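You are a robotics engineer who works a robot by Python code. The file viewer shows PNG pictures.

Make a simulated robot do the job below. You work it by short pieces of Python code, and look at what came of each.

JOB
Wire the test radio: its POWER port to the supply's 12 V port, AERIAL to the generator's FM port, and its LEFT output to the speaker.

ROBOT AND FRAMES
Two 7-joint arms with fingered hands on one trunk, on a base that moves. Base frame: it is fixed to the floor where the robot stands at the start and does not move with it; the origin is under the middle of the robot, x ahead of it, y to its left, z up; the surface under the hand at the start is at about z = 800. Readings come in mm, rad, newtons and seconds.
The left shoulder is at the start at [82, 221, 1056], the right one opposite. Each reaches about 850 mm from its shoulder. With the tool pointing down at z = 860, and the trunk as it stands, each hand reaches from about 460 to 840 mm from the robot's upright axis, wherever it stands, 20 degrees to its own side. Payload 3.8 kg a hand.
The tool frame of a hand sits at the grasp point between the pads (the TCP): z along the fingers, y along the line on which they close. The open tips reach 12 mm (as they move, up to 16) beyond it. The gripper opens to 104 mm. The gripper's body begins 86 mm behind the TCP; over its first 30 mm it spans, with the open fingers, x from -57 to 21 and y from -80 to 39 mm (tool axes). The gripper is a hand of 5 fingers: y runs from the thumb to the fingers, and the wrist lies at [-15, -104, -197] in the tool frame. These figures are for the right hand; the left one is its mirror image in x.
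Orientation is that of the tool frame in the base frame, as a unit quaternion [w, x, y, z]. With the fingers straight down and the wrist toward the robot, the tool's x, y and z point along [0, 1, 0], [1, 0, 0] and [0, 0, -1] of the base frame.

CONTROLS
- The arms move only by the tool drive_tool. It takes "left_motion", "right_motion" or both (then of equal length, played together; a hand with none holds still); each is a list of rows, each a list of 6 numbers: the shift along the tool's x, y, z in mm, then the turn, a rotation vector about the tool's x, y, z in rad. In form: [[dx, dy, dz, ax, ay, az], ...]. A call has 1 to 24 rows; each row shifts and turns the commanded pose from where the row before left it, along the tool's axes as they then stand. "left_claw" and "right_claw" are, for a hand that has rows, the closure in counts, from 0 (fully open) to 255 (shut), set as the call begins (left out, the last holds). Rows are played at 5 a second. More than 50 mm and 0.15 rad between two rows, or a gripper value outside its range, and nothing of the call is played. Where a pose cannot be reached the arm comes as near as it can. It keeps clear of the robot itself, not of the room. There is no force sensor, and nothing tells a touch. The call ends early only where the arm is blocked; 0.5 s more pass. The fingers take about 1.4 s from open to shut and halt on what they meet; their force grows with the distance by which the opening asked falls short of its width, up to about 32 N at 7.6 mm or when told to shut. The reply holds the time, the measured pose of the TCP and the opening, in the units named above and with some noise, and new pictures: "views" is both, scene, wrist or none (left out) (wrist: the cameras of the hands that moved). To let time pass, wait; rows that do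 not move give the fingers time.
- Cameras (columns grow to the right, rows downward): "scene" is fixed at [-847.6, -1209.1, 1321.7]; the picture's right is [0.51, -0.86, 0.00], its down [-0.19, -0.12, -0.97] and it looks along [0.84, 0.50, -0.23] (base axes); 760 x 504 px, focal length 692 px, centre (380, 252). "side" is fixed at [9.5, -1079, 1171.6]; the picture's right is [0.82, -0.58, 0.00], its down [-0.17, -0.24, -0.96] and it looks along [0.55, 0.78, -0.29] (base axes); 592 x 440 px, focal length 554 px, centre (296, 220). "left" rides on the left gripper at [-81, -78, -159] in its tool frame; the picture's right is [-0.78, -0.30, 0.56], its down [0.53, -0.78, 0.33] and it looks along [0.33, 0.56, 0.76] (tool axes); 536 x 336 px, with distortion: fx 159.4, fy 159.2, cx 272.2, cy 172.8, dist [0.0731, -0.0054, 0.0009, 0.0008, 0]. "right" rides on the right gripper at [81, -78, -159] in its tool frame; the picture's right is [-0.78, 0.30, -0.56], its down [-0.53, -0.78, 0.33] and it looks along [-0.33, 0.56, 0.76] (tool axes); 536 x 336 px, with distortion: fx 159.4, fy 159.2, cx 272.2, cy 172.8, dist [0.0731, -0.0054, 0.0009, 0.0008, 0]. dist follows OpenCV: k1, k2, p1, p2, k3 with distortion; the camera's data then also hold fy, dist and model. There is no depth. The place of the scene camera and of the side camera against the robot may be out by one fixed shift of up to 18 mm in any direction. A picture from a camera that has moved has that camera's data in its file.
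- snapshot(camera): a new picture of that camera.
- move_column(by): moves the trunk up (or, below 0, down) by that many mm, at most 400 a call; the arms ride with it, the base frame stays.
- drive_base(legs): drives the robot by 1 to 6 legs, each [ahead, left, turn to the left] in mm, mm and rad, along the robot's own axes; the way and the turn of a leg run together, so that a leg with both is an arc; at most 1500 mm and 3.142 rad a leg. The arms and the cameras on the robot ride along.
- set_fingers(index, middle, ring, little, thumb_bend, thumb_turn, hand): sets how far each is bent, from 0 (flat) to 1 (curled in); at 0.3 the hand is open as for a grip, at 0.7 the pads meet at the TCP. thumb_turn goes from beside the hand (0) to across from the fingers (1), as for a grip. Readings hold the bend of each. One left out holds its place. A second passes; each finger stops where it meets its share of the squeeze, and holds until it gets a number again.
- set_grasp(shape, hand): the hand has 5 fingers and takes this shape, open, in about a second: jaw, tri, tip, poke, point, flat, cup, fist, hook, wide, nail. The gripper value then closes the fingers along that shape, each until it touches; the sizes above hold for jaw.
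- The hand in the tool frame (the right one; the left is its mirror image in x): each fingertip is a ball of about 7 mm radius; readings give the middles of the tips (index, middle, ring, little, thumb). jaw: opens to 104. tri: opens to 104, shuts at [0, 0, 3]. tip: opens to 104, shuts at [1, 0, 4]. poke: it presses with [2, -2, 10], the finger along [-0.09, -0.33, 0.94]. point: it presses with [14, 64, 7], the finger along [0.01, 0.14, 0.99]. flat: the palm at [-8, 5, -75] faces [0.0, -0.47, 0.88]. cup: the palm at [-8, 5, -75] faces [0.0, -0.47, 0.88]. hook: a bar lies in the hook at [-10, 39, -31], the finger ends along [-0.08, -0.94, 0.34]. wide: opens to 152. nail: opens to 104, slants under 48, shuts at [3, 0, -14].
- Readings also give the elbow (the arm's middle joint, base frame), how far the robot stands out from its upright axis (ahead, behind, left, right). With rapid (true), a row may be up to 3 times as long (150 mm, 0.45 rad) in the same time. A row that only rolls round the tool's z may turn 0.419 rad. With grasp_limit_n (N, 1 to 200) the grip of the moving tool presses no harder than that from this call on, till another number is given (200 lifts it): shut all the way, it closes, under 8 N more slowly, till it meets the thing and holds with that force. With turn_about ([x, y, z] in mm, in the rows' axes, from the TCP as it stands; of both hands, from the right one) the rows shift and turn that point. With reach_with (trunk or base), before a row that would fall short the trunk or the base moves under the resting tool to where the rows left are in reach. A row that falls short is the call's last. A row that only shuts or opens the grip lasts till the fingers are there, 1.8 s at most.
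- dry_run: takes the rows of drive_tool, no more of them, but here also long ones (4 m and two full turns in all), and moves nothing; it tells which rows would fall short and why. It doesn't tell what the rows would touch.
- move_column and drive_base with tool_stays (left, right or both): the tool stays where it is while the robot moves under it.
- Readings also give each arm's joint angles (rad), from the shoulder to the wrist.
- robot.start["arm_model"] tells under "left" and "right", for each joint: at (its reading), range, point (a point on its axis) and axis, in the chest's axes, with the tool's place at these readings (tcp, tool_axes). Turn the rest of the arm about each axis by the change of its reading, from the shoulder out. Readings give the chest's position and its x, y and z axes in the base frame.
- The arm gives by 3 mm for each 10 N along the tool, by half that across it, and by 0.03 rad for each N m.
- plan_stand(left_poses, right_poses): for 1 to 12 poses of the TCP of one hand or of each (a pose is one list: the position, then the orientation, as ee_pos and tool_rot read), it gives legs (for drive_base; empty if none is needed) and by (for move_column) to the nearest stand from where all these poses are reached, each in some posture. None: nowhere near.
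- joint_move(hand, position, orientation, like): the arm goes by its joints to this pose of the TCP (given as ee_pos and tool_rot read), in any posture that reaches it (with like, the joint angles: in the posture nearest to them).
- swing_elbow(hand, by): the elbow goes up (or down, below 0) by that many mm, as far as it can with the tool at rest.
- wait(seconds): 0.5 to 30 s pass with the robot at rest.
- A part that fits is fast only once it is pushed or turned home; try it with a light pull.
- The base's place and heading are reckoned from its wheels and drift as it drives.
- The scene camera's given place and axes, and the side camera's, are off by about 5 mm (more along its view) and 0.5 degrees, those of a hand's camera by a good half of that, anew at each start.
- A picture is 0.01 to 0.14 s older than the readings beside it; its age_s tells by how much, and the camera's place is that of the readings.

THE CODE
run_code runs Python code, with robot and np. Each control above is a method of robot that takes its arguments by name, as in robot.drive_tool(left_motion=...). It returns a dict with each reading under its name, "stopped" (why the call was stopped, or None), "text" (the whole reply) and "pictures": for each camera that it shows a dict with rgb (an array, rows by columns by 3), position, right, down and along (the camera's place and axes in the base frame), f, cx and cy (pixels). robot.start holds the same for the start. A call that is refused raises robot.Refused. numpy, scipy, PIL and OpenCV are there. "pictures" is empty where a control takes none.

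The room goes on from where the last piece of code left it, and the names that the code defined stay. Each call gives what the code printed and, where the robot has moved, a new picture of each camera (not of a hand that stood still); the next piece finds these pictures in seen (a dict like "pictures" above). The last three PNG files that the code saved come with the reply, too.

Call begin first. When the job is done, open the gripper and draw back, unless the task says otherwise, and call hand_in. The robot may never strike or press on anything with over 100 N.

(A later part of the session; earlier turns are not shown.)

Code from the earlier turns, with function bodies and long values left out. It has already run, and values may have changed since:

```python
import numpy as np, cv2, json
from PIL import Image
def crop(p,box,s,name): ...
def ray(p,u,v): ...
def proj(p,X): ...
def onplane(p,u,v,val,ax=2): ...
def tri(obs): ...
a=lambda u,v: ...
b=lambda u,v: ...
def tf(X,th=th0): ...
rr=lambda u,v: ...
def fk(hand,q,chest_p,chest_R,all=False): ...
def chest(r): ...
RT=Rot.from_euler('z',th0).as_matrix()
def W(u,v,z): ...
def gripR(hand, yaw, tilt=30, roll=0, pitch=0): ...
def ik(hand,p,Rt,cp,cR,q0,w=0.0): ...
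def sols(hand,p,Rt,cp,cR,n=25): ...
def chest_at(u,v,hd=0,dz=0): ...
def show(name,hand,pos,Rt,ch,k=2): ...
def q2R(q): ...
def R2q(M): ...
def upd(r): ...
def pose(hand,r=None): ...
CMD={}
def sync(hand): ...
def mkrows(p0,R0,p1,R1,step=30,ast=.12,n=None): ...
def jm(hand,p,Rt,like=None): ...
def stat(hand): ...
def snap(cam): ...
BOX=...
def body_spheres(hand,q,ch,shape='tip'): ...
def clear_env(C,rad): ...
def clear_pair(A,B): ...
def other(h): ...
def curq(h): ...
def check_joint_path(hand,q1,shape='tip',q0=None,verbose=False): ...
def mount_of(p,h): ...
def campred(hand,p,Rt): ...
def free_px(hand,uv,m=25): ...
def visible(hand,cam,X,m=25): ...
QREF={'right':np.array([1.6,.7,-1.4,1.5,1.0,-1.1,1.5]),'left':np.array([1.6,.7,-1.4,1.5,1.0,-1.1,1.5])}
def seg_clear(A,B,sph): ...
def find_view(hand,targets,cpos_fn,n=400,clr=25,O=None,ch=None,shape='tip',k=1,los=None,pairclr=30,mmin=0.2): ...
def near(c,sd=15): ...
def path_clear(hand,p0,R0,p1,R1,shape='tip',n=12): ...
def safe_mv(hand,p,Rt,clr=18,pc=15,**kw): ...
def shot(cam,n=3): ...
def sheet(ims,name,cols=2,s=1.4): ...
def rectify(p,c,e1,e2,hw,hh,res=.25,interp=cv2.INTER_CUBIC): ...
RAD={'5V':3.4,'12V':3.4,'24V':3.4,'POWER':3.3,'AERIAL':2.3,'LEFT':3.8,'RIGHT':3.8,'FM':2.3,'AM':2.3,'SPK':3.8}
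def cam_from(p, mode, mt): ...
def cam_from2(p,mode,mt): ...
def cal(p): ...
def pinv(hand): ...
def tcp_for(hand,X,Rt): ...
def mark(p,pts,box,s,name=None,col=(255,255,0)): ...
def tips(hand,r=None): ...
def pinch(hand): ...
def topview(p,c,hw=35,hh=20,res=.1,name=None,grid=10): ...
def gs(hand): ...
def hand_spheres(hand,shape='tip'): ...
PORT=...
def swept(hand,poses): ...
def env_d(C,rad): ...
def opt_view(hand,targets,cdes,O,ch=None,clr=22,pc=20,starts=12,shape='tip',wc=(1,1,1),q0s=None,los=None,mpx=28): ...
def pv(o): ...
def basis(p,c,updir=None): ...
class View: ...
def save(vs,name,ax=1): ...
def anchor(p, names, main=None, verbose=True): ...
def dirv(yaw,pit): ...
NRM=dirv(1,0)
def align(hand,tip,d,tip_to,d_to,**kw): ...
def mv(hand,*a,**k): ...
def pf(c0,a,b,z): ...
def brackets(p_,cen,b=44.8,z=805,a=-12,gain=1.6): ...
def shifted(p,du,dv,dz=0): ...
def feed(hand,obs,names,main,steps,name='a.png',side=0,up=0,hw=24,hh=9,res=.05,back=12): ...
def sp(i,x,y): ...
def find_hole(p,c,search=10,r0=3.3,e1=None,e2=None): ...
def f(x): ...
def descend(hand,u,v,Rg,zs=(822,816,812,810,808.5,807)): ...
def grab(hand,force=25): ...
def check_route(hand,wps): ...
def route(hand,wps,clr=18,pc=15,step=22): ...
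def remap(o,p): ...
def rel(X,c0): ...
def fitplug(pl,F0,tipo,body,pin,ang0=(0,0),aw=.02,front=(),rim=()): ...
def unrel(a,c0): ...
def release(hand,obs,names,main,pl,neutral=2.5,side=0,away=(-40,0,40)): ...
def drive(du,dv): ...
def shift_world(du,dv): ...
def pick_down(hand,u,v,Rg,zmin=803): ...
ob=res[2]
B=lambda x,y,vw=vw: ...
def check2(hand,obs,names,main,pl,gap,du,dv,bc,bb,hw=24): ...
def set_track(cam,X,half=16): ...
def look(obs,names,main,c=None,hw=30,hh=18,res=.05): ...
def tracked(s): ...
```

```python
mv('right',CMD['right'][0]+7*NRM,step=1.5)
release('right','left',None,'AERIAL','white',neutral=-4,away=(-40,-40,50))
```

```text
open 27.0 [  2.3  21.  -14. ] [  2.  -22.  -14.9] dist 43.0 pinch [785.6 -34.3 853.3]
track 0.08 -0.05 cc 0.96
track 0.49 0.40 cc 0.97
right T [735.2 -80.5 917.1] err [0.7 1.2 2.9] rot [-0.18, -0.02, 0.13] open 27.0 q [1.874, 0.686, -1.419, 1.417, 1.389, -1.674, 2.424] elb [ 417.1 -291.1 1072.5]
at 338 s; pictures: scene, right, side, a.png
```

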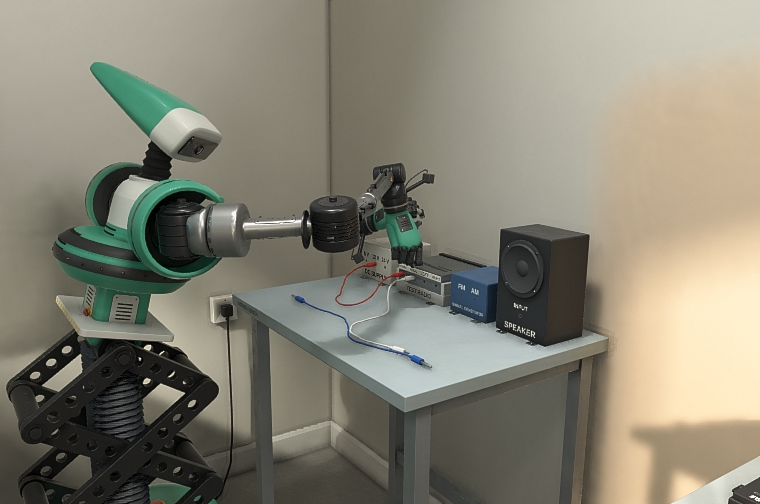

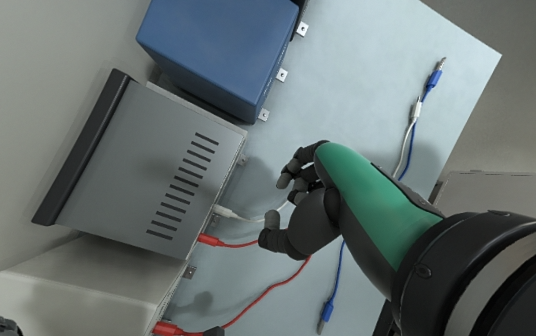

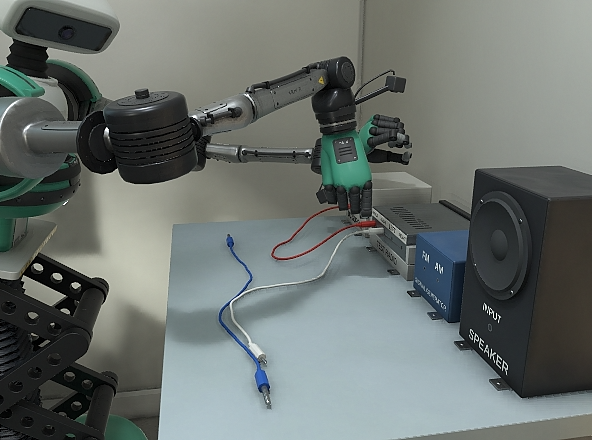

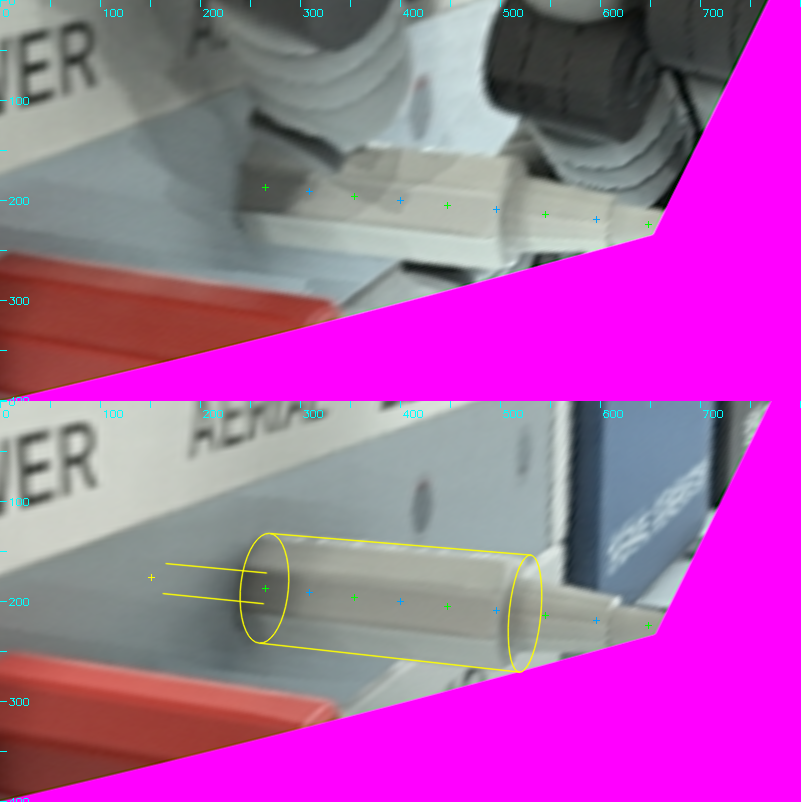

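```python
route('left',[(ob['p']+W(-15,70,40),ob['R']),(ob['p']+W(-50,150,130),ob['R']),(W(690,280,1090),gripR('left',-70,25,-5))])
route('right',[(W(620,-160,1040),gripR('right',70,25,0))])
s1=shot('right'); topview(cal(s1),(610,-150,805),380,210,.55,'a.png',grid=50)
BOX['plugA']=([750,-31,843],[800,-17,858])
c0=W(*PORT['FM'])
for bv in (-300,-380):
    ch=chest_at(90,bv); print('base',bv); Cs=[];rs=[]
    for nm,X,Rt in(('pick',W(560,-350,809),gripR('left',-90,20)),('pre',c0-55*NRM,gripR('left',1,14,-30)),('ins',c0-15*NRM,gripR('left',1,12,-30))):
        q,ok,pts=ik('left',tcp_for('left',X,Rt),Rt,*ch,QREF['left']); print('  ',nm,ok,q.round(2).tolist(),tf(pts[3]).round(),clear_env(*body_spheres('left',q,ch)))
        if nm!='pick': C,rad=body_spheres('left',q,ch); Cs.append(C);rs.append(rad)
    O=(np.concatenate(Cs),np.concatenate(rs))
    res=opt_view('right',[c0,c0-42*NRM],tuple(np.array(PORT['FM'])+[-80,-105,8]),O,ch=ch,starts=16)
    for o in res[:4]: pv(o)
```

```text
leg [21. 86.]
  leg [ 57. 153.]
  leg [121. 213.]
every row is in reach
left T [ 856.4   91.6 1029.2] err [ 0.1 -0.1  0.6] rot [0.09, 0.04, -0.0] open 26.5 q [1.443, 0.45, -1.087, 1.136, 0.056, 0.457, 0.202] elb [425.2 418.  965.8]
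left T [ 821.   171.8 1119.3] err [-0.3  0.   0.7] rot [0.09, 0.04, -0.0] open 26.5 q [1.597, 0.745, -1.145, 1.382, 0.066, 0.415, 0.438] elb [ 395.5  492.  1014.8]
left T [ 689.3  280.5 1091.3] err [-0.7  0.5  1.3] rot [0.05, 0.1, 0.13] open 26.5 q [1.932, 0.888, -1.066, 1.676, 1.337, -1.564, 1.243] elb [ 369.   525.7 1093.2]
  leg [ 56. 313.]
every row is in reach
right T [ 619.9 -157.4 1042.6] err [-0.1  2.6  2.6] rot [-0.13, -0.48, -0.07] open 27.0 q [1.965, 1.361, -1.229, 2.091, 1.41, -1.332, 1.258] elb [ 255.7 -409.2 1079.1]
base -300
   pick True [1.54, 0.57, -1.57, 2.13, 0.62, -1.29, 1.78] [423.  57. 983.] (-4.549446026066107, 'table', 39)
   pre True [1.63, 0.38, -1.27, 1.27, 1.09, -1.7, 2.54] [ 449.    6. 1009.] (24.90995809429137, 'table', 43)
   ins True [1.68, 0.24, -1.28, 0.96, 1.1, -1.65, 2.36] [ 459.  -34. 1022.] (0.12177995166985056, 'gen', 36)
cost 93 cam [ 715. -356.  881.] tcp [ 621. -187.  907.] env 21 pair 19 vis 0.00 [0.98, 0.4, -0.82, 1.51, 2.05, -1.03, 2.12] elb [ 370. -611.  862.] px [23. 25.]
cost 298 cam [ 718. -396.  850.] tcp [ 628. -223.  865.] env 21 pair 17 vis 0.00 [1.31, 0.48, -1.12, 1.33, 2.23, -1.3, 2.78] elb [ 414. -628.  933.] px [ 22. 313.]
cost 310 cam [ 645. -343.  862.] tcp [ 770. -322. 1010.] env 21 pair 19 vis 0.00 [1.59, 0.69, -1.69, 1.67, -1.4, -0.89, 1.52] elb [ 407. -680.  996.] px [31. 81.]
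cost 313 cam [ 640. -325.  862.] tcp [ 776. -326. 1002.] env 21 pair 19 vis 0.00 [1.58, 0.65, -1.69, 1.69, -1.22, -0.96, 1.38] elb [ 413. -671.  992.] px [40. 80.]
base -380
   pick True [1.51, 0.86, -1.53, 2.27, 0.65, -1.17, 1.66] [373.  48. 991.] (-4.549859923854228, 'table', 39)
   pre True [1.62, 0.58, -1.27, 1.37, 1.13, -1.67, 2.44] [ 427.  -19. 1011.] (24.909067453957277, 'table', 43)
   ins True [1.67, 0.44, -1.29, 1.07, 1.14, -1.63, 2.28] [ 445.  -57. 1021.] (0.09706790209679639, 'gen', 36)
cost 85 cam [ 703. -354.  869.] tcp [ 623. -182.  914.] env 21 pair 19 vis 0.00 [1.19, 0.32, -1.19, 1.42, 2.41, -0.65, 1.93] elb [ 407. -662.  894.] px [23. 25.]
cost 86 cam [ 704. -354.  870.] tcp [ 622. -182.  913.] env 21 pair 19 vis 0.00 [1.26, 0.34, -1.29, 1.42, 2.55, -0.62, 1.85] elb [ 416. -668.  910.] px [23. 25.]
cost 87 cam [ 708. -355.  874.] tcp [ 622. -184.  911.] env 21 pair 19 vis 0.00 [1.0, 0.2, -0.88, 1.41, 1.97, -0.88, 2.14] elb [ 382. -633.  854.] px [23. 25.]
cost 93 cam [ 717. -355.  879.] tcp [ 621. -187.  907.] env 21 pair 19 vis 0.00 [1.18, 0.29, -1.1, 1.37, 2.22, -0.83, 2.04] elb [ 408. -654.  892.] px [22. 24.]
at 349 s; pictures: scene, right, left, side, a.png
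```

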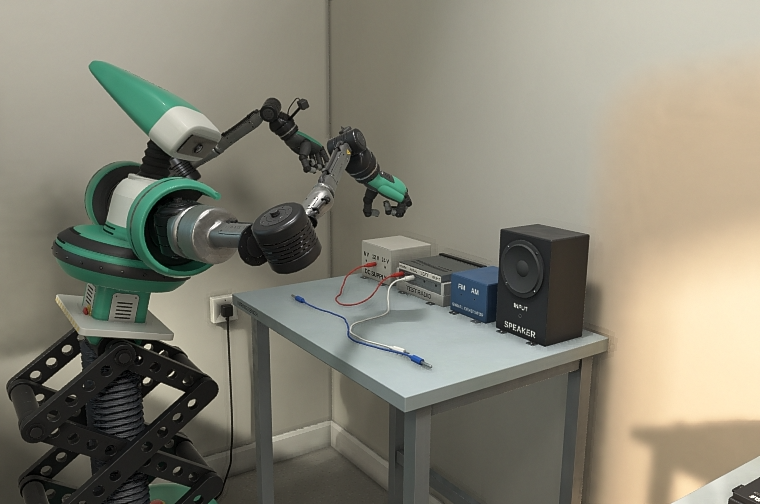

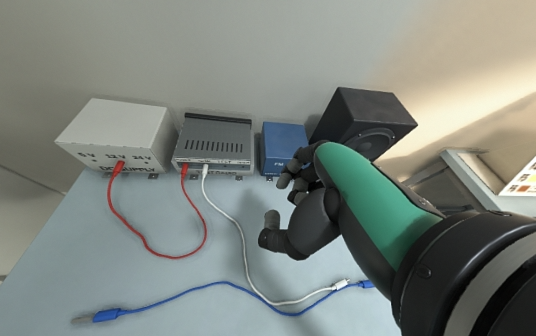

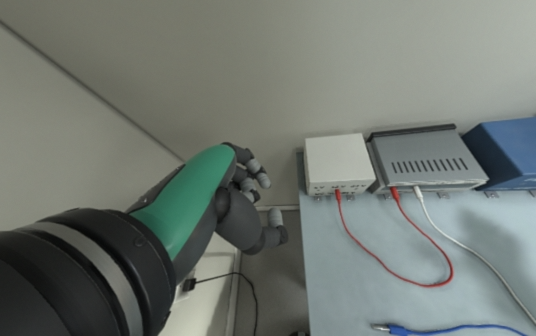

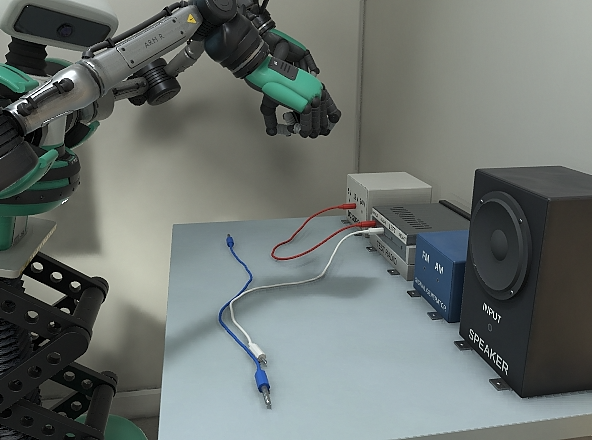

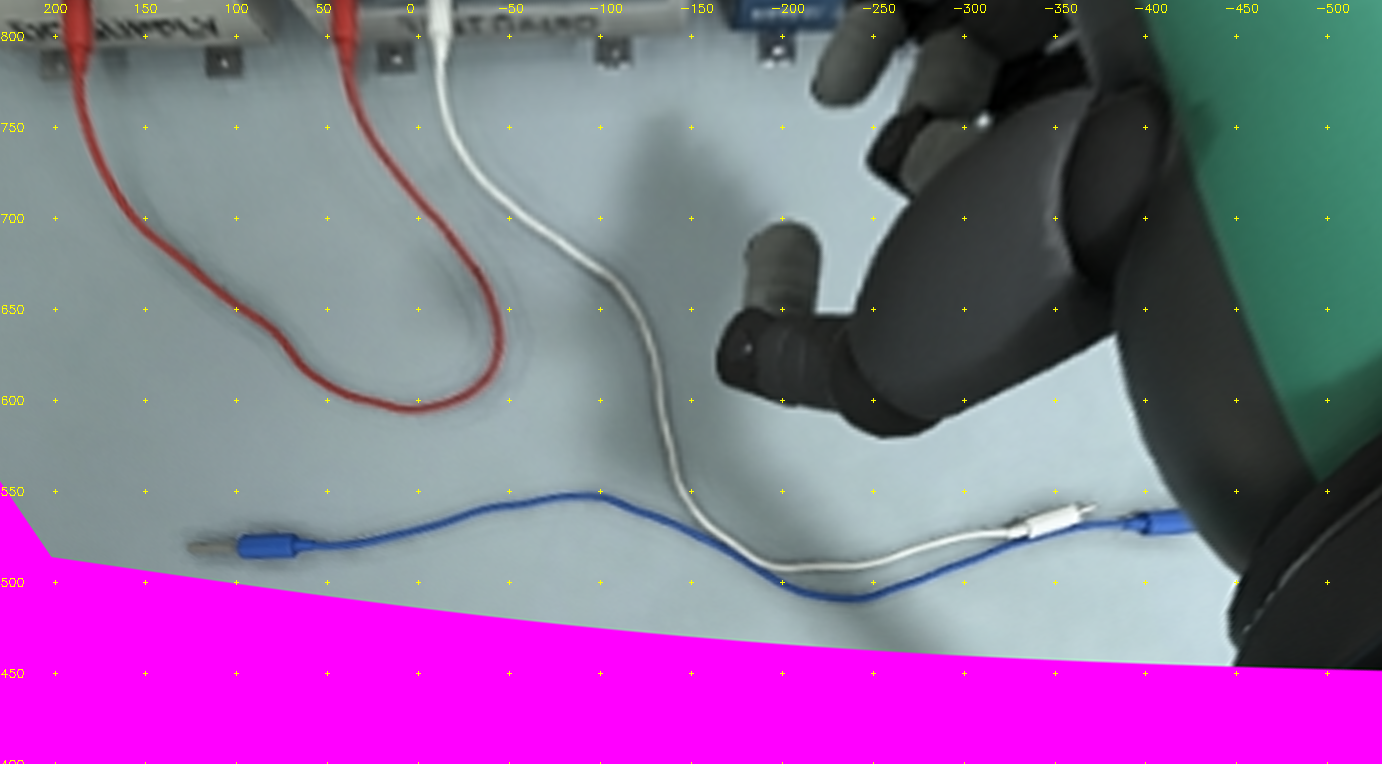

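```python
def swept_at(hand,poses,ch,q0=None):
    Cs=[];rs=[]
    for p,Rt in poses:
        q,ok,pts=ik(hand,p,Rt,*ch,QREF[hand] if q0 is None else q0); C,rad=body_spheres(hand,q,ch); Cs.append(C);rs.append(rad); print('   ',ok,q.round(2).tolist(),tf(pts[3]).round(),clear_env(C,rad))
    return np.concatenate(Cs),np.concatenate(rs)
ch=chest_at(90,-340)
O=swept_at('left',[(tcp_for('left',c0-g*NRM,R_),R_) for g in(50,15) for R_ in [gripR('left',1,13,-35)]],ch)
for cd in ([-60,-100,50],[-100,-110,20],[-50,-130,5],[-110,-120,70]):
    res=opt_view('right',[c0,c0-42*NRM],tuple(np.array(PORT['FM'])+cd),O,ch=ch,starts=14); print(cd)
    for o in res[:2]: pv(o)
cS=W(*PORT['SPK'])
for bv,hd in ((-560,0),(-640,0)):
    ch=chest_at(100,bv,hd); print('SPK base',bv,hd)
    O=swept_at('left',[(tcp_for('left',cS-g*NRM,R_),R_) for g in(65,18) for R_ in [gripR('left',1,13,20)]],ch)
    res=opt_view('right',[cS,cS-50*NRM],tuple(np.array(PORT['SPK'])+[-60,-140,5]),O,ch=ch,starts=20)
    for o in res[:3]: pv(o)
```

```text
True [1.61, 0.5, -1.25, 1.31, 1.17, -1.63, 2.46] [ 436.    1. 1008.] (22.399115952245666, 'table', 43)
    True [1.65, 0.39, -1.26, 1.07, 1.16, -1.59, 2.35] [ 449.  -29. 1016.] (0.6161387243685112, 'gen', 36)
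[-60, -100, 50]
cost 36 cam [ 739. -337.  908.] tcp [ 624. -182.  887.] env 22 pair 19 vis 0.00 [1.65, 0.39, -1.64, 1.33, 2.62, -0.87, 1.94] elb [ 447. -642. 1004.] px [24. 25.]
cost 474 cam [ 719. -292.  998.] tcp [ 708. -383.  826.] env 20 pair 20 vis 0.00 [1.95, 0.32, -1.79, 1.29, 1.39, -1.41, 1.43] elb [ 456. -621. 1085.] px [42. 27.]
[-100, -110, 20]
cost 25 cam [ 690. -337.  881.] tcp [ 629. -154.  907.] env 22 pair 19 vis -0.00 [1.42, 0.44, -1.49, 1.55, 2.66, -0.4, 1.87] elb [ 426. -655.  949.] px [25. 26.]
cost 142 cam [ 655. -349.  863.] tcp [ 764. -305. 1018.] env 21 pair 19 vis 0.00 [1.73, 0.55, -1.84, 1.59, -1.42, -0.93, 1.53] elb [ 432. -686. 1022.] px [27. 82.]
[-50, -130, 5]
cost 20 cam [ 740. -357.  860.] tcp [ 629. -209.  919.] env 22 pair 20 vis 0.00 [1.07, 0.28, -0.89, 1.26, 2.33, -1.15, 1.91] elb [ 393. -617.  873.] px [24. 26.]
cost 34 cam [ 736. -356.  870.] tcp [ 626. -201.  913.] env 21 pair 19 vis 0.00 [1.32, 0.41, -1.29, 1.31, 2.66, -0.96, 1.78] elb [ 419. -649.  928.] px [24. 26.]
[-110, -120, 70]
cost 4 cam [ 692. -336.  922.] tcp [ 637. -152.  889.] env 22 pair 20 vis 0.00 [1.48, 0.43, -1.49, 1.59, 1.94, -0.42, 2.41] elb [ 433. -653.  965.] px [114.  32.]
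cost 6 cam [ 695. -341.  920.] tcp [ 638. -157.  893.] env 22 pair 20 vis 0.00 [1.02, 0.28, -0.91, 1.59, 1.48, -0.8, 2.4] elb [ 383. -616.  861.] px [127.  33.]
SPK base -560 0
    True [1.94, 0.11, -2.01, 1.11, 1.13, -1.95, 2.53] [ 473. -331. 1076.] (22.171758337730694, 'table', 39)
    True [1.7, -0.01, -1.6, 0.73, 0.6, -1.96, 2.23] [ 470. -366. 1018.] (-3.054529437392489, 'spk', 36)
cost 116 cam [ 705. -562.  876.] tcp [ 894. -534.  842.] env 21 pair 20 vis 0.00 [1.09, 0.09, -0.59, 0.98, 1.35, -0.23, -0.94] elb [ 414. -788.  878.] px [137.  92.]
cost 125 cam [ 736. -595.  854.] tcp [ 763. -500.  686.] env 21 pair 49 vis 0.00 [1.18, 0.16, -1.0, 0.71, 1.78, -0.73, 0.12] elb [ 424. -801.  893.] px [91. 30.]
cost 131 cam [ 731. -594.  866.] tcp [ 754. -510.  692.] env 21 pair 37 vis 0.00 [1.08, 0.19, -0.79, 0.89, 1.4, -0.83, 0.37] elb [ 408. -811.  872.] px [87. 30.]
SPK base -640 0
    True [1.89, 0.37, -1.89, 1.3, 0.93, -1.97, 2.47] [ 463. -335. 1063.] (22.16357850621523, 'table', 39)
    True [1.7, 0.26, -1.59, 0.98, 0.59, -1.95, 2.22] [ 468. -369. 1017.] (-3.2070064418578568, 'spk', 36)
cost 121 cam [ 697. -552.  868.] tcp [ 890. -534.  848.] env 22 pair 20 vis 0.00 [1.12, -0.08, -0.66, 0.85, 0.52, -0.03, -0.18] elb [ 417. -816.  886.] px [134.  95.]
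cost 126 cam [ 735. -595.  855.] tcp [ 762. -501.  686.] env 21 pair 48 vis 0.00 [1.24, -0.09, -0.94, 0.46, 1.69, -0.69, 0.11] elb [ 431. -808.  910.] px [90. 30.]
cost 127 cam [ 697. -550.  868.] tcp [ 890. -533.  847.] env 20 pair 20 vis 0.00 [1.14, -0.07, -0.71, 0.85, -0.49, -0.03, 0.89] elb [ 419. -819.  888.] px [135.  96.]
at 349 s; pictures: none, as the robot has not moved
```

```python
drive(4,-430)
mv('right',W(640,-640,1080))
Rg=gripR('left',-90,20)
route('left',[(W(560,-330,900),Rg),(tcp_for('left',W(533,-400,850),Rg),Rg)])
s1=shot('left')
for k in ['LEFT','RIGHT','FM','AM','SPK']:
    o=find_hole(cal(s1),W(*PORT[k]),search=12,r0=RAD[k]); 
    if o: print(k,tf(o[2])-PORT[k],'%.1f %.1f'%(o[1],o[3]))
topview(cal(s1),(533,-405,808),65,30,.1,'a.png');
```

```text
[-53.2, -347.1, -0.424] [  98.5 -337.1    0. ] [663.0, 384.0, 508.0, 571.0]
left T [ 696.9 -146.8 1091.1] err [0. 0. 0.] rot [0.0, 0.0, 0.0] open 26.5 q [1.925, 0.89, -1.07, 1.676, 1.333, -1.559, 1.241] elb [ 374.9   97.7 1094.8]
right T [ 629.2 -585.5 1041.8] err [0. 0. 0.] rot [0.0, 0.0, 0.0] open 27.0 q [1.967, 1.356, -1.23, 2.086, 1.412, -1.34, 1.258] elb [ 268.4 -835.  1081.5]
  leg [101. 265.]
  leg [ 36. 226.]
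every row is in reach
left T [ 560.1 -328.5  900.4] err [0.1 1.5 0.4] rot [-0.06, -0.21, -0.1] open 26.5 q [1.641, 0.78, -1.323, 2.292, 0.923, -1.379, 1.607] elb [ 398.7   73.5 1023.7]
left T [ 533.8 -400.1  836.6] err [0.8 2.  1.1] rot [-0.16, -0.15, -0.11] open 26.5 q [1.552, 0.527, -1.478, 2.227, 0.672, -1.436, 1.794] elb [433.4   9.  990.2]
LEFT [ 0.  -4.2 -0.9] 3.6 2.5
RIGHT [ 0.  -4.4 -0.4] 3.7 2.4
FM [ 0.  -4.4  0.6] 2.1 1.8
AM [ 0.  -3.6  0.8] 2.1 2.1
SPK [ 0.  -3.6  2.5] 3.3 1.7
at 359 s; pictures: scene, right, left, side, a.png
```

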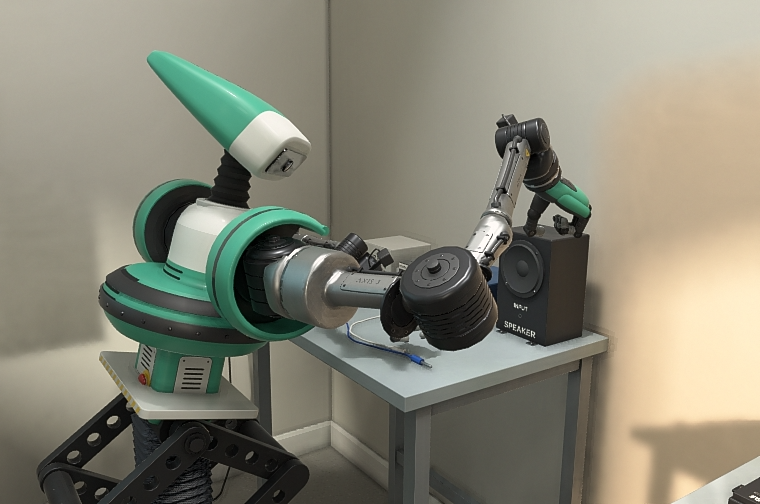

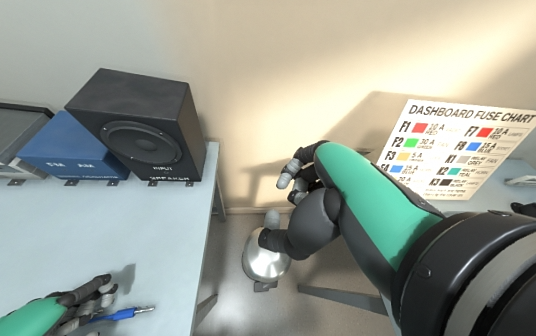

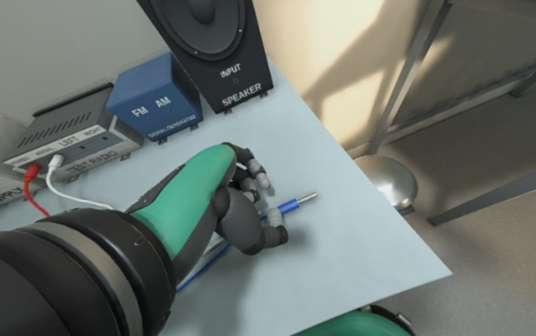

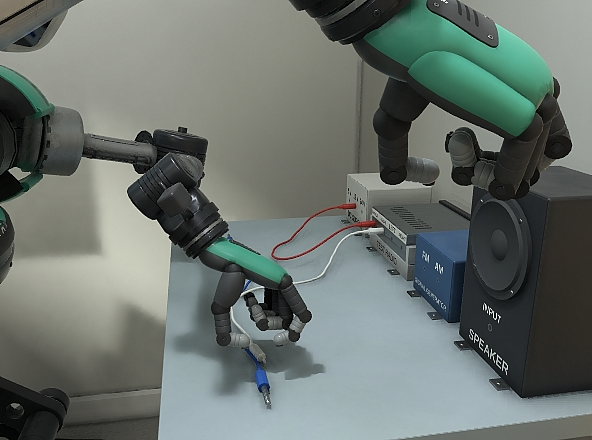

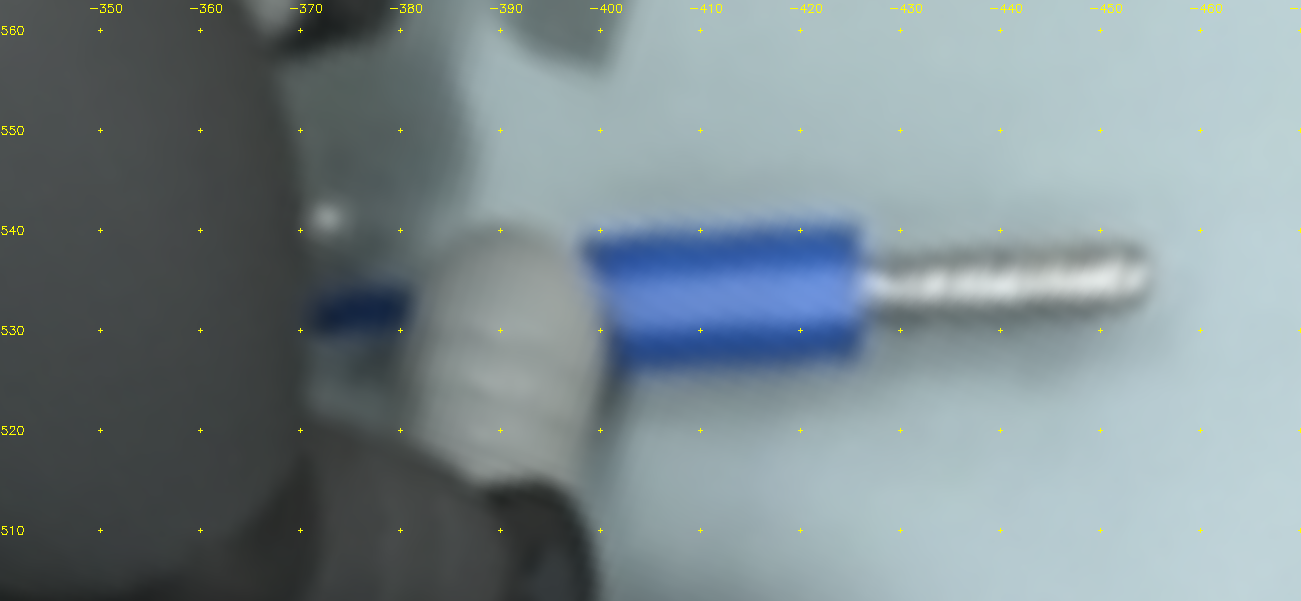

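```python
shift_world(1,-4.2)
Rg=gripR('left',-87.7,18)
s2=pick_down('left',533.3,-412,Rg); sd=shot('side'); crop(sd,(200,300,330,420),7,'b.png')
```

```text
bias [0.4 2.8 1.2]
812.0 [ 532.  -413.1  811.2] [-1.3 -1.1 -0.8] 26.5 [-2.9, 20.0, -13.5] [-2.2, -20.7, -15.1]
810.5 [ 532.2 -411.9  809.2] [-1.   0.1 -1.3] 26.5 [-2.9, 20.0, -13.5] [-2.2, -20.7, -15.1]
809.0 [ 533.2 -411.7  809.3] [-0.1  0.3  0.3] 26.5 [-2.9, 20.0, -13.5] [-2.2, -20.7, -15.1]
807.5 [ 533.3 -411.7  809.1] [0.1 0.3 1.6] 26.7 [-2.9, 20.0, -13.5] [-2.2, -20.7, -15.1]
!! off by 5.1 mm 0.3 deg clock: 363.2
806.0 [ 533.3 -411.6  808.8] [0.  0.4 2.8] 26.7 [-2.9, 20.0, -13.5] [-2.2, -20.7, -15.1]
at 363 s; pictures: scene, left, side, a.png, b.png
```

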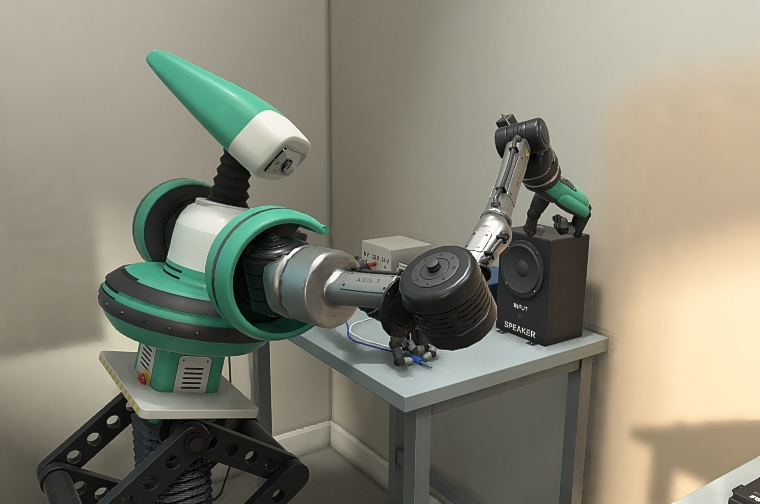

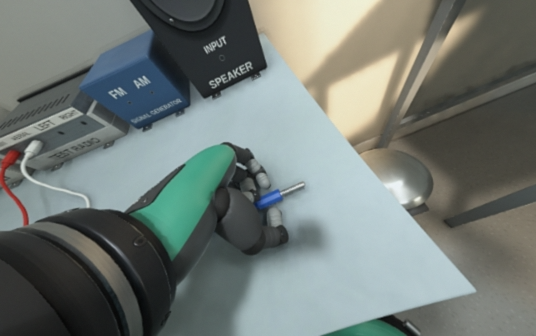

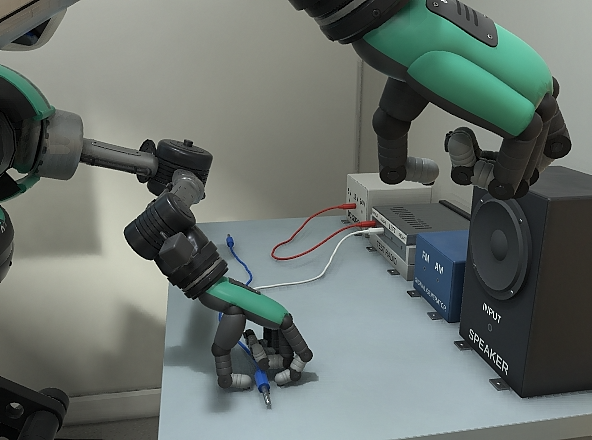

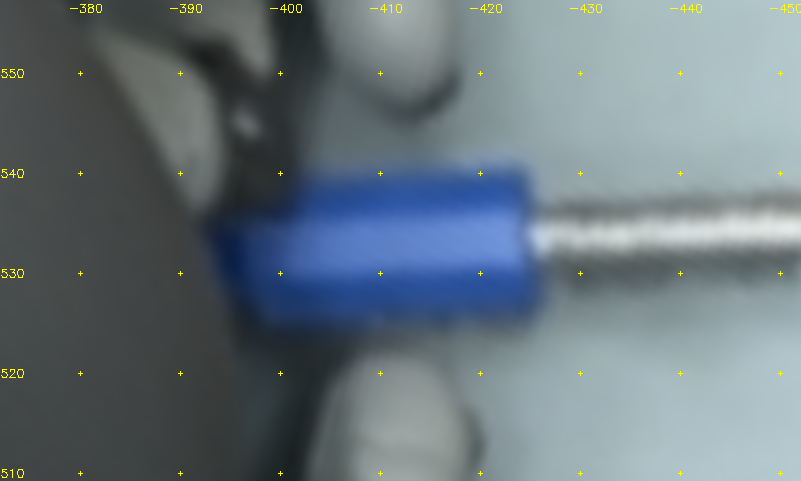

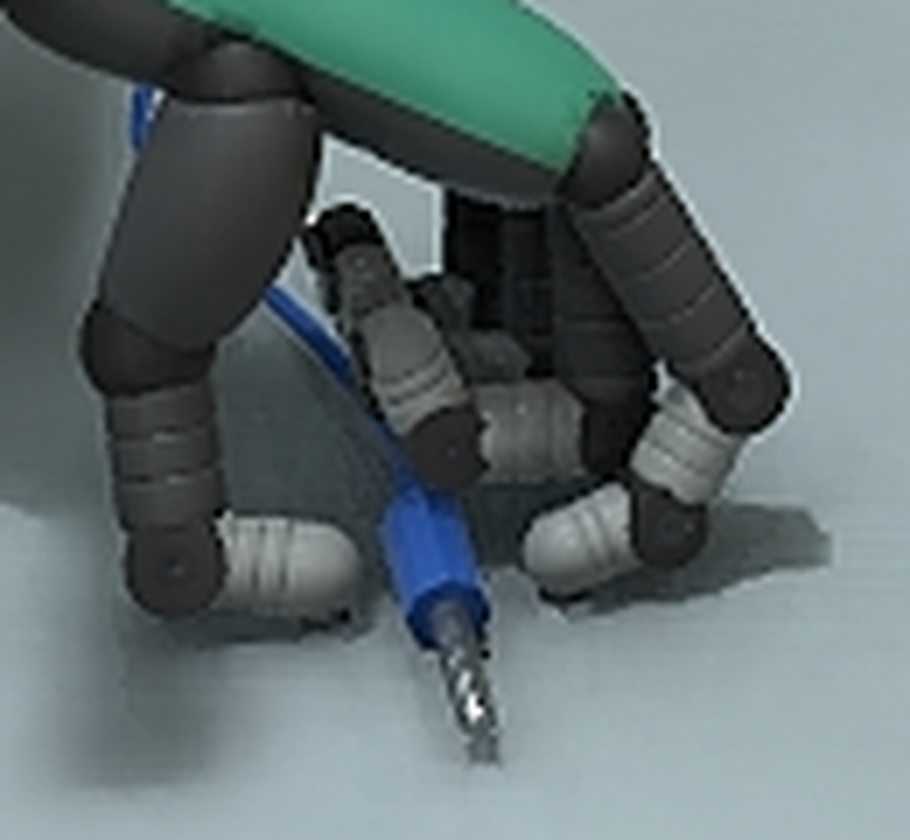

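```python
zc=CMD['left'][0].copy()
mv('left',zc+W(-55,-8,9),dry=True)
mv('left',claw=255,grasp_limit_n=5); upd(robot.wait(seconds=.5)); gs('left')
mv('left',claw=255,grasp_limit_n=12)
mv('left',zc+W(0,0,9),step=5); gs('left')
mv('left',zc+W(-55,-8,9),step=8); gs('left'); stat('left'); sd=shot('side')
mv('left',zc+W(-55,-8,2),step=3); mv('left',claw=190); upd(robot.wait(seconds=.5))
mv('left',zc+W(-55,-8,45),step=8)
Rg=gripR('left',-75,20)
mv('left',tcp_for('left',W(545,-335,860),Rg),Rg,step=15); upd(robot.wait(seconds=.5))
s1=shot('left'); topview(cal(s1),(525,-380,807),90,70,.16,'a.png'); crop(sd,(150,300,330,430),6,'b.png')
```

```text
every row is in reach
open 9.4 [ -3.5  11.2 -14. ] [ -3.1 -13.9 -14.1] dist 25.1 pinch [ 533.2 -411.4  807.3]
open 8.3 [ -4.5   9.5 -14.3] [ -3.  -13.3 -16.1] dist 22.9 pinch [ 532.2 -412.   813.9]
open 8.3 [ -4.5   9.5 -14.3] [ -3.  -13.3 -16.1] dist 22.9 pinch [ 478.2 -420.2  815.7]
left T [ 478.4 -421.8  801.2] err [0.4 2.6 2. ] rot [-0.01, -0.28, 0.12] open 8.3 q [1.482, 0.384, -1.592, 2.276, 0.52, -1.607, 1.965] elb [439.5 -31.  960.8]
at 375 s; pictures: scene, left, side, a.png, b.png
```

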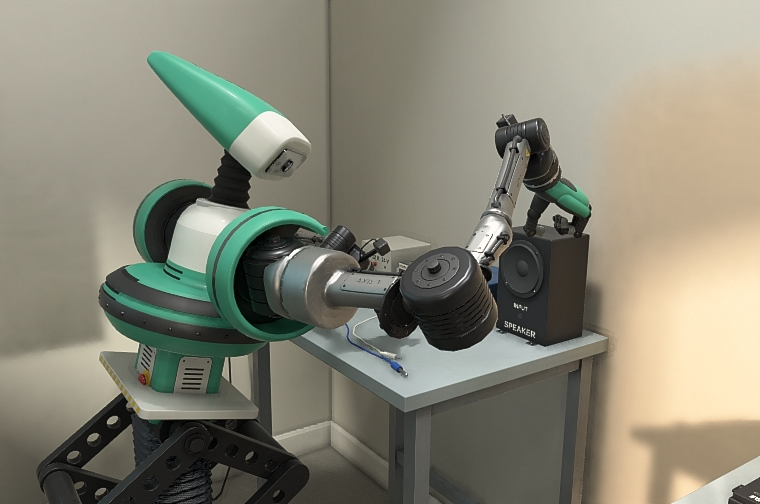

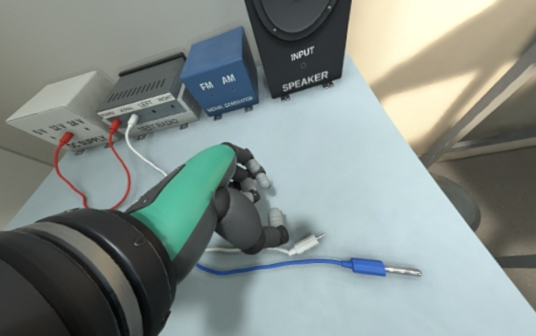

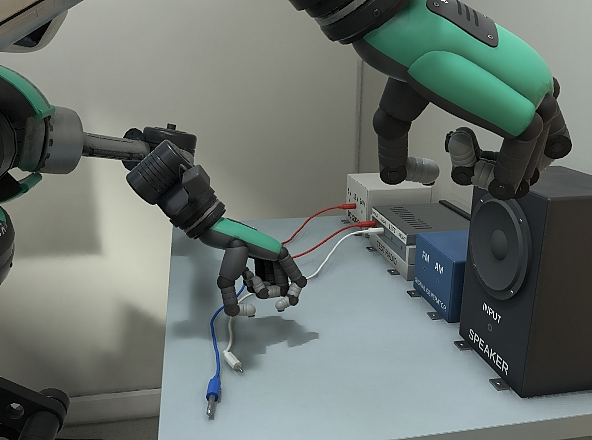

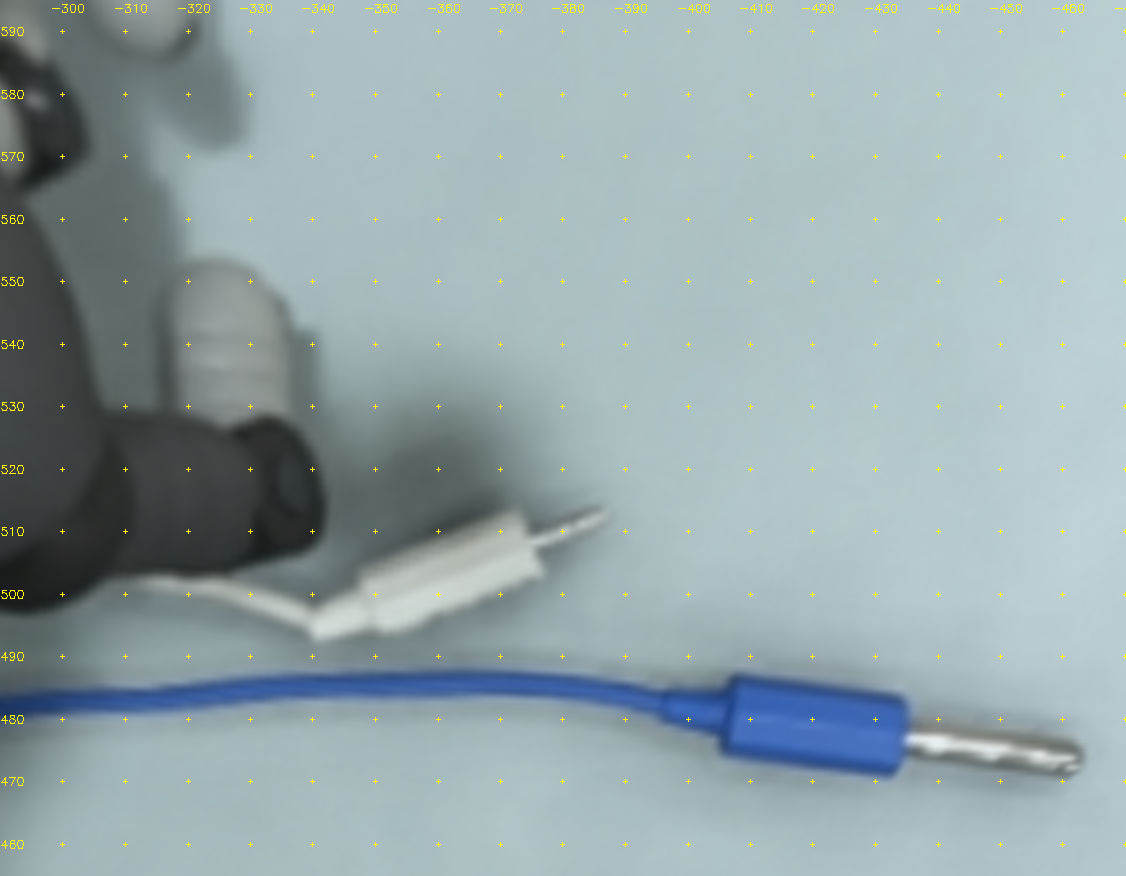

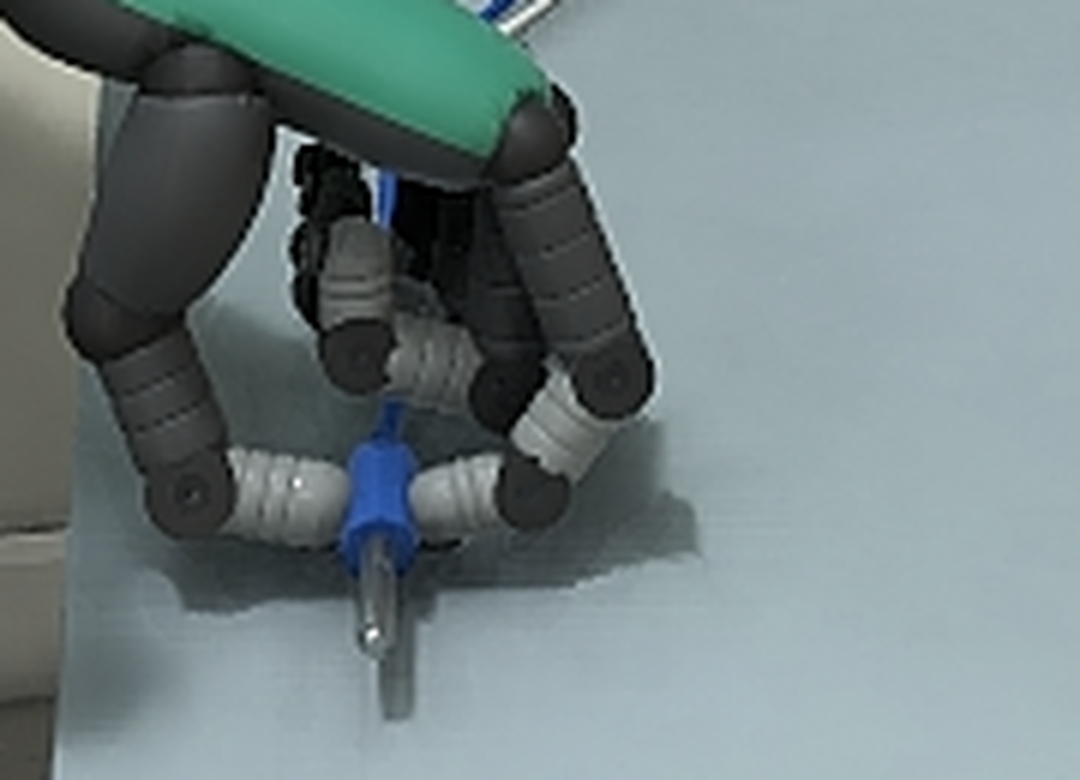

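```python
upd(robot.set_grasp(shape='tip',hand='left')); PIN=np.array([0.7,0,3.7])
Rg=gripR('left',-67.5,8)
mv('left',tcp_for('left',W(506,-366,850),Rg),Rg,step=15,claw=210); upd(robot.wait(seconds=.5)); gs('left')
b=pose('left')[0]-CMD['left'][0]
mv('left',tcp_for('left',W(506,-366,826),Rg)-b,step=8); upd(robot.wait(seconds=.5)); gs('left'); stat('left')
s1=shot('left'); sd=shot('side')
mark(cal(s1),list(tips('left')[[0,4]])+[W(505,-366,807)]+[np.r_[t[:2],802] for t in tips('left')[[0,4]]],(225,160,335,260),8,'a.png'); crop(sd,(170,300,300,420),7,'b.png')
```

```text
open 19.9 [-0.7 14.   4.1] [ -0.1 -16.9   2.1] dist 31.0 pinch [ 505.7 -363.2  851.2]
open 17.2 [ 0.6 14.9  3.6] [  1.1 -17.1   2.8] dist 32.0 pinch [ 506.2 -366.7  824.7]
left T [ 505.8 -365.6  828.3] err [-0.   2.1 -0. ] rot [-0.01, 0.15, -0.11] open 17.2 q [1.74, 0.335, -1.625, 2.199, 0.867, -1.847, 2.217] elb [ 457.   -43.3 1032.3]
at 380 s; pictures: scene, left, side, a.png, b.png
```

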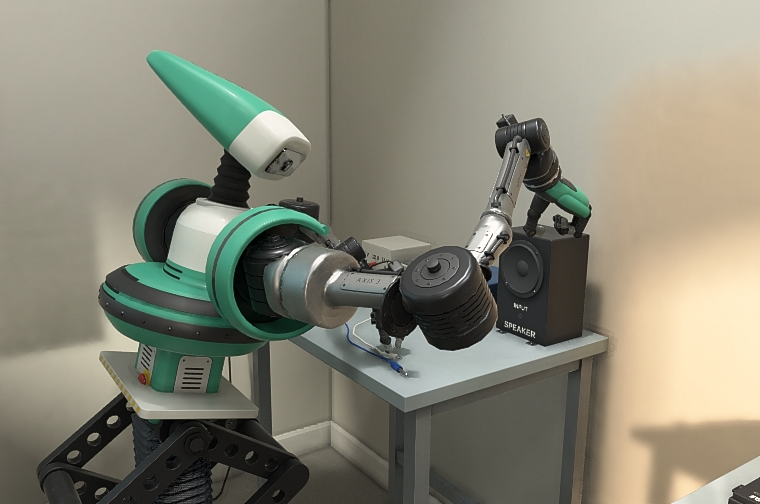

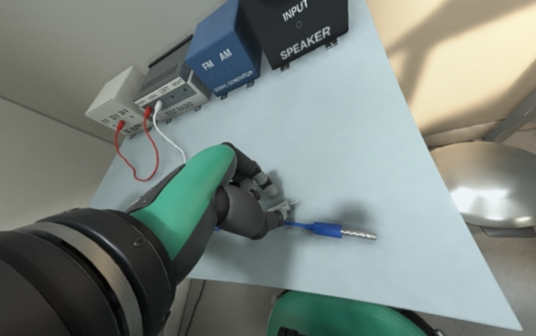

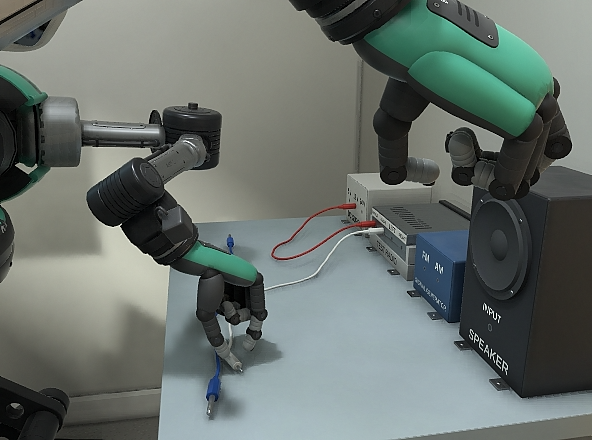

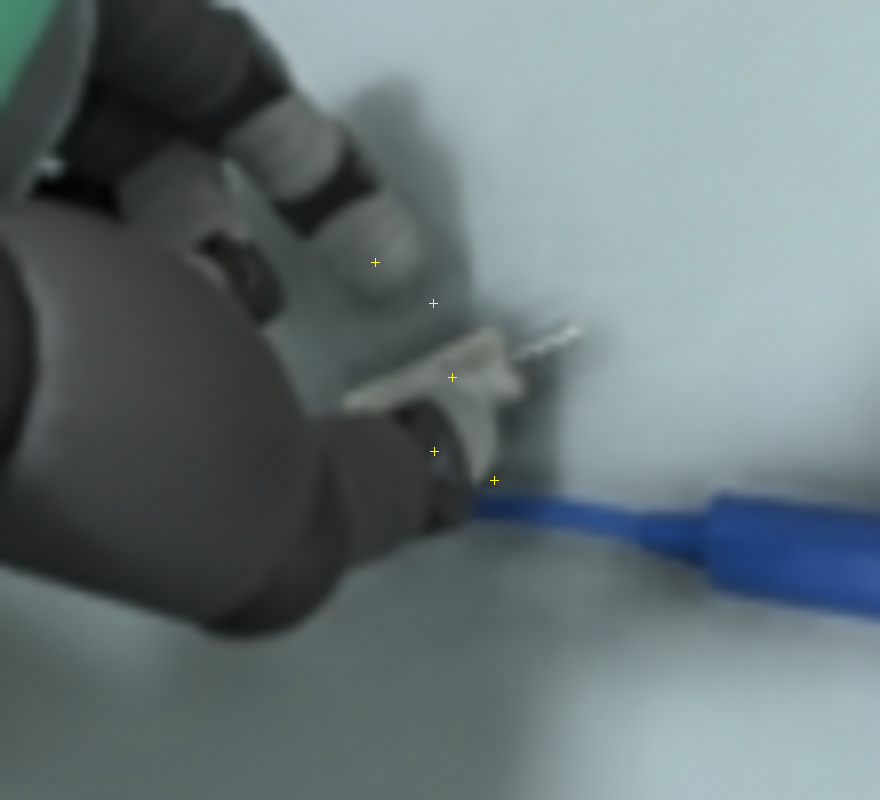

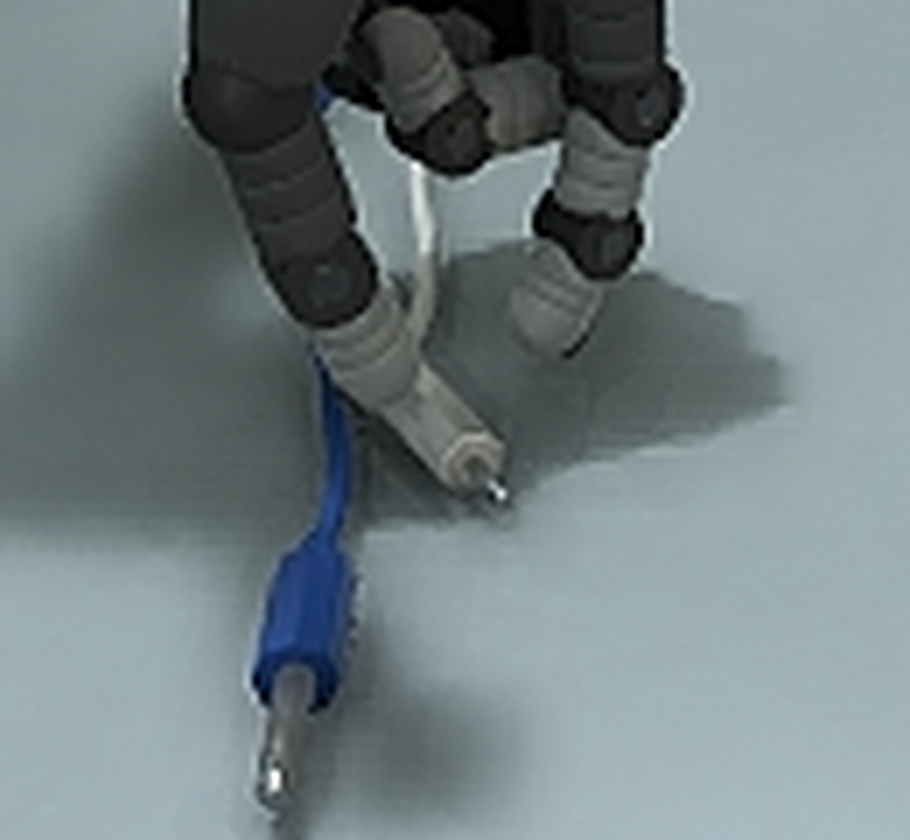

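```python
for z in (816,812,810.5,809):
    r=mv('left',tcp_for('left',W(505.7,-366,z),Rg)-b,step=5); e=pose('left')[0]-CMD['left'][0]-b; print(z,tf(pinch('left')),RT.T@e)
    if e[2]>1.2: break
mv('left',claw=255,grasp_limit_n=5); upd(robot.wait(seconds=.5)); gs('left')
sd0=shot('side')
R2=gripR('left',-75,10)
mv('left',CMD['left'][0]+W(25,5,1.5),step=5); gs('left')
mv('left',CMD['left'][0]+W(65,20,0),R2,step=8); gs('left')
sd=shot('side')
mv('left',claw=190); upd(robot.wait(seconds=.5))
mv('left',CMD['left'][0]+W(0,10,55),step=8)
upd(robot.set_grasp(shape='nail',hand='left')); PIN=np.array([3.,0,-14.3])
R2=gripR('left',-75,20); mv('left',tcp_for('left',W(596,-325,860),R2),R2,claw=190); upd(robot.wait(seconds=.5))
s1=shot('left'); topview(cal(s1),(590,-345,808),60,45,.12,'a.png')
Image.fromarray(np.concatenate([mark(s_,[],(190,290,330,400),5) for s_ in(sd0,sd)],1)).save('b.png')
```

```text
816 [ 506.4 -366.   815. ] [ 0.8  0.  -1. ]
812 [ 505.  -366.5  811.5] [-0.7 -0.5 -0.5]
810.5 [ 506.6 -366.9  810.4] [ 0.9 -0.9 -0.1]
809 [ 507.6 -366.3  809.1] [ 1.9 -0.3  0.1]
open 9.1 [-1.2 10.5  4.3] [  0.1 -11.4   3.1] dist 22.0 pinch [ 507.7 -366.3  808.9]
open 9.1 [-1.2 10.5  4.3] [  0.1 -11.4   3.1] dist 22.0 pinch [ 532.3 -361.   809.8]
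open 9.2 [-1.2 10.5  4.3] [  0.1 -11.4   3.1] dist 22.0 pinch [ 596.6 -342.4  809.3]
at 394 s; pictures: scene, left, side, a.png, b.png
```

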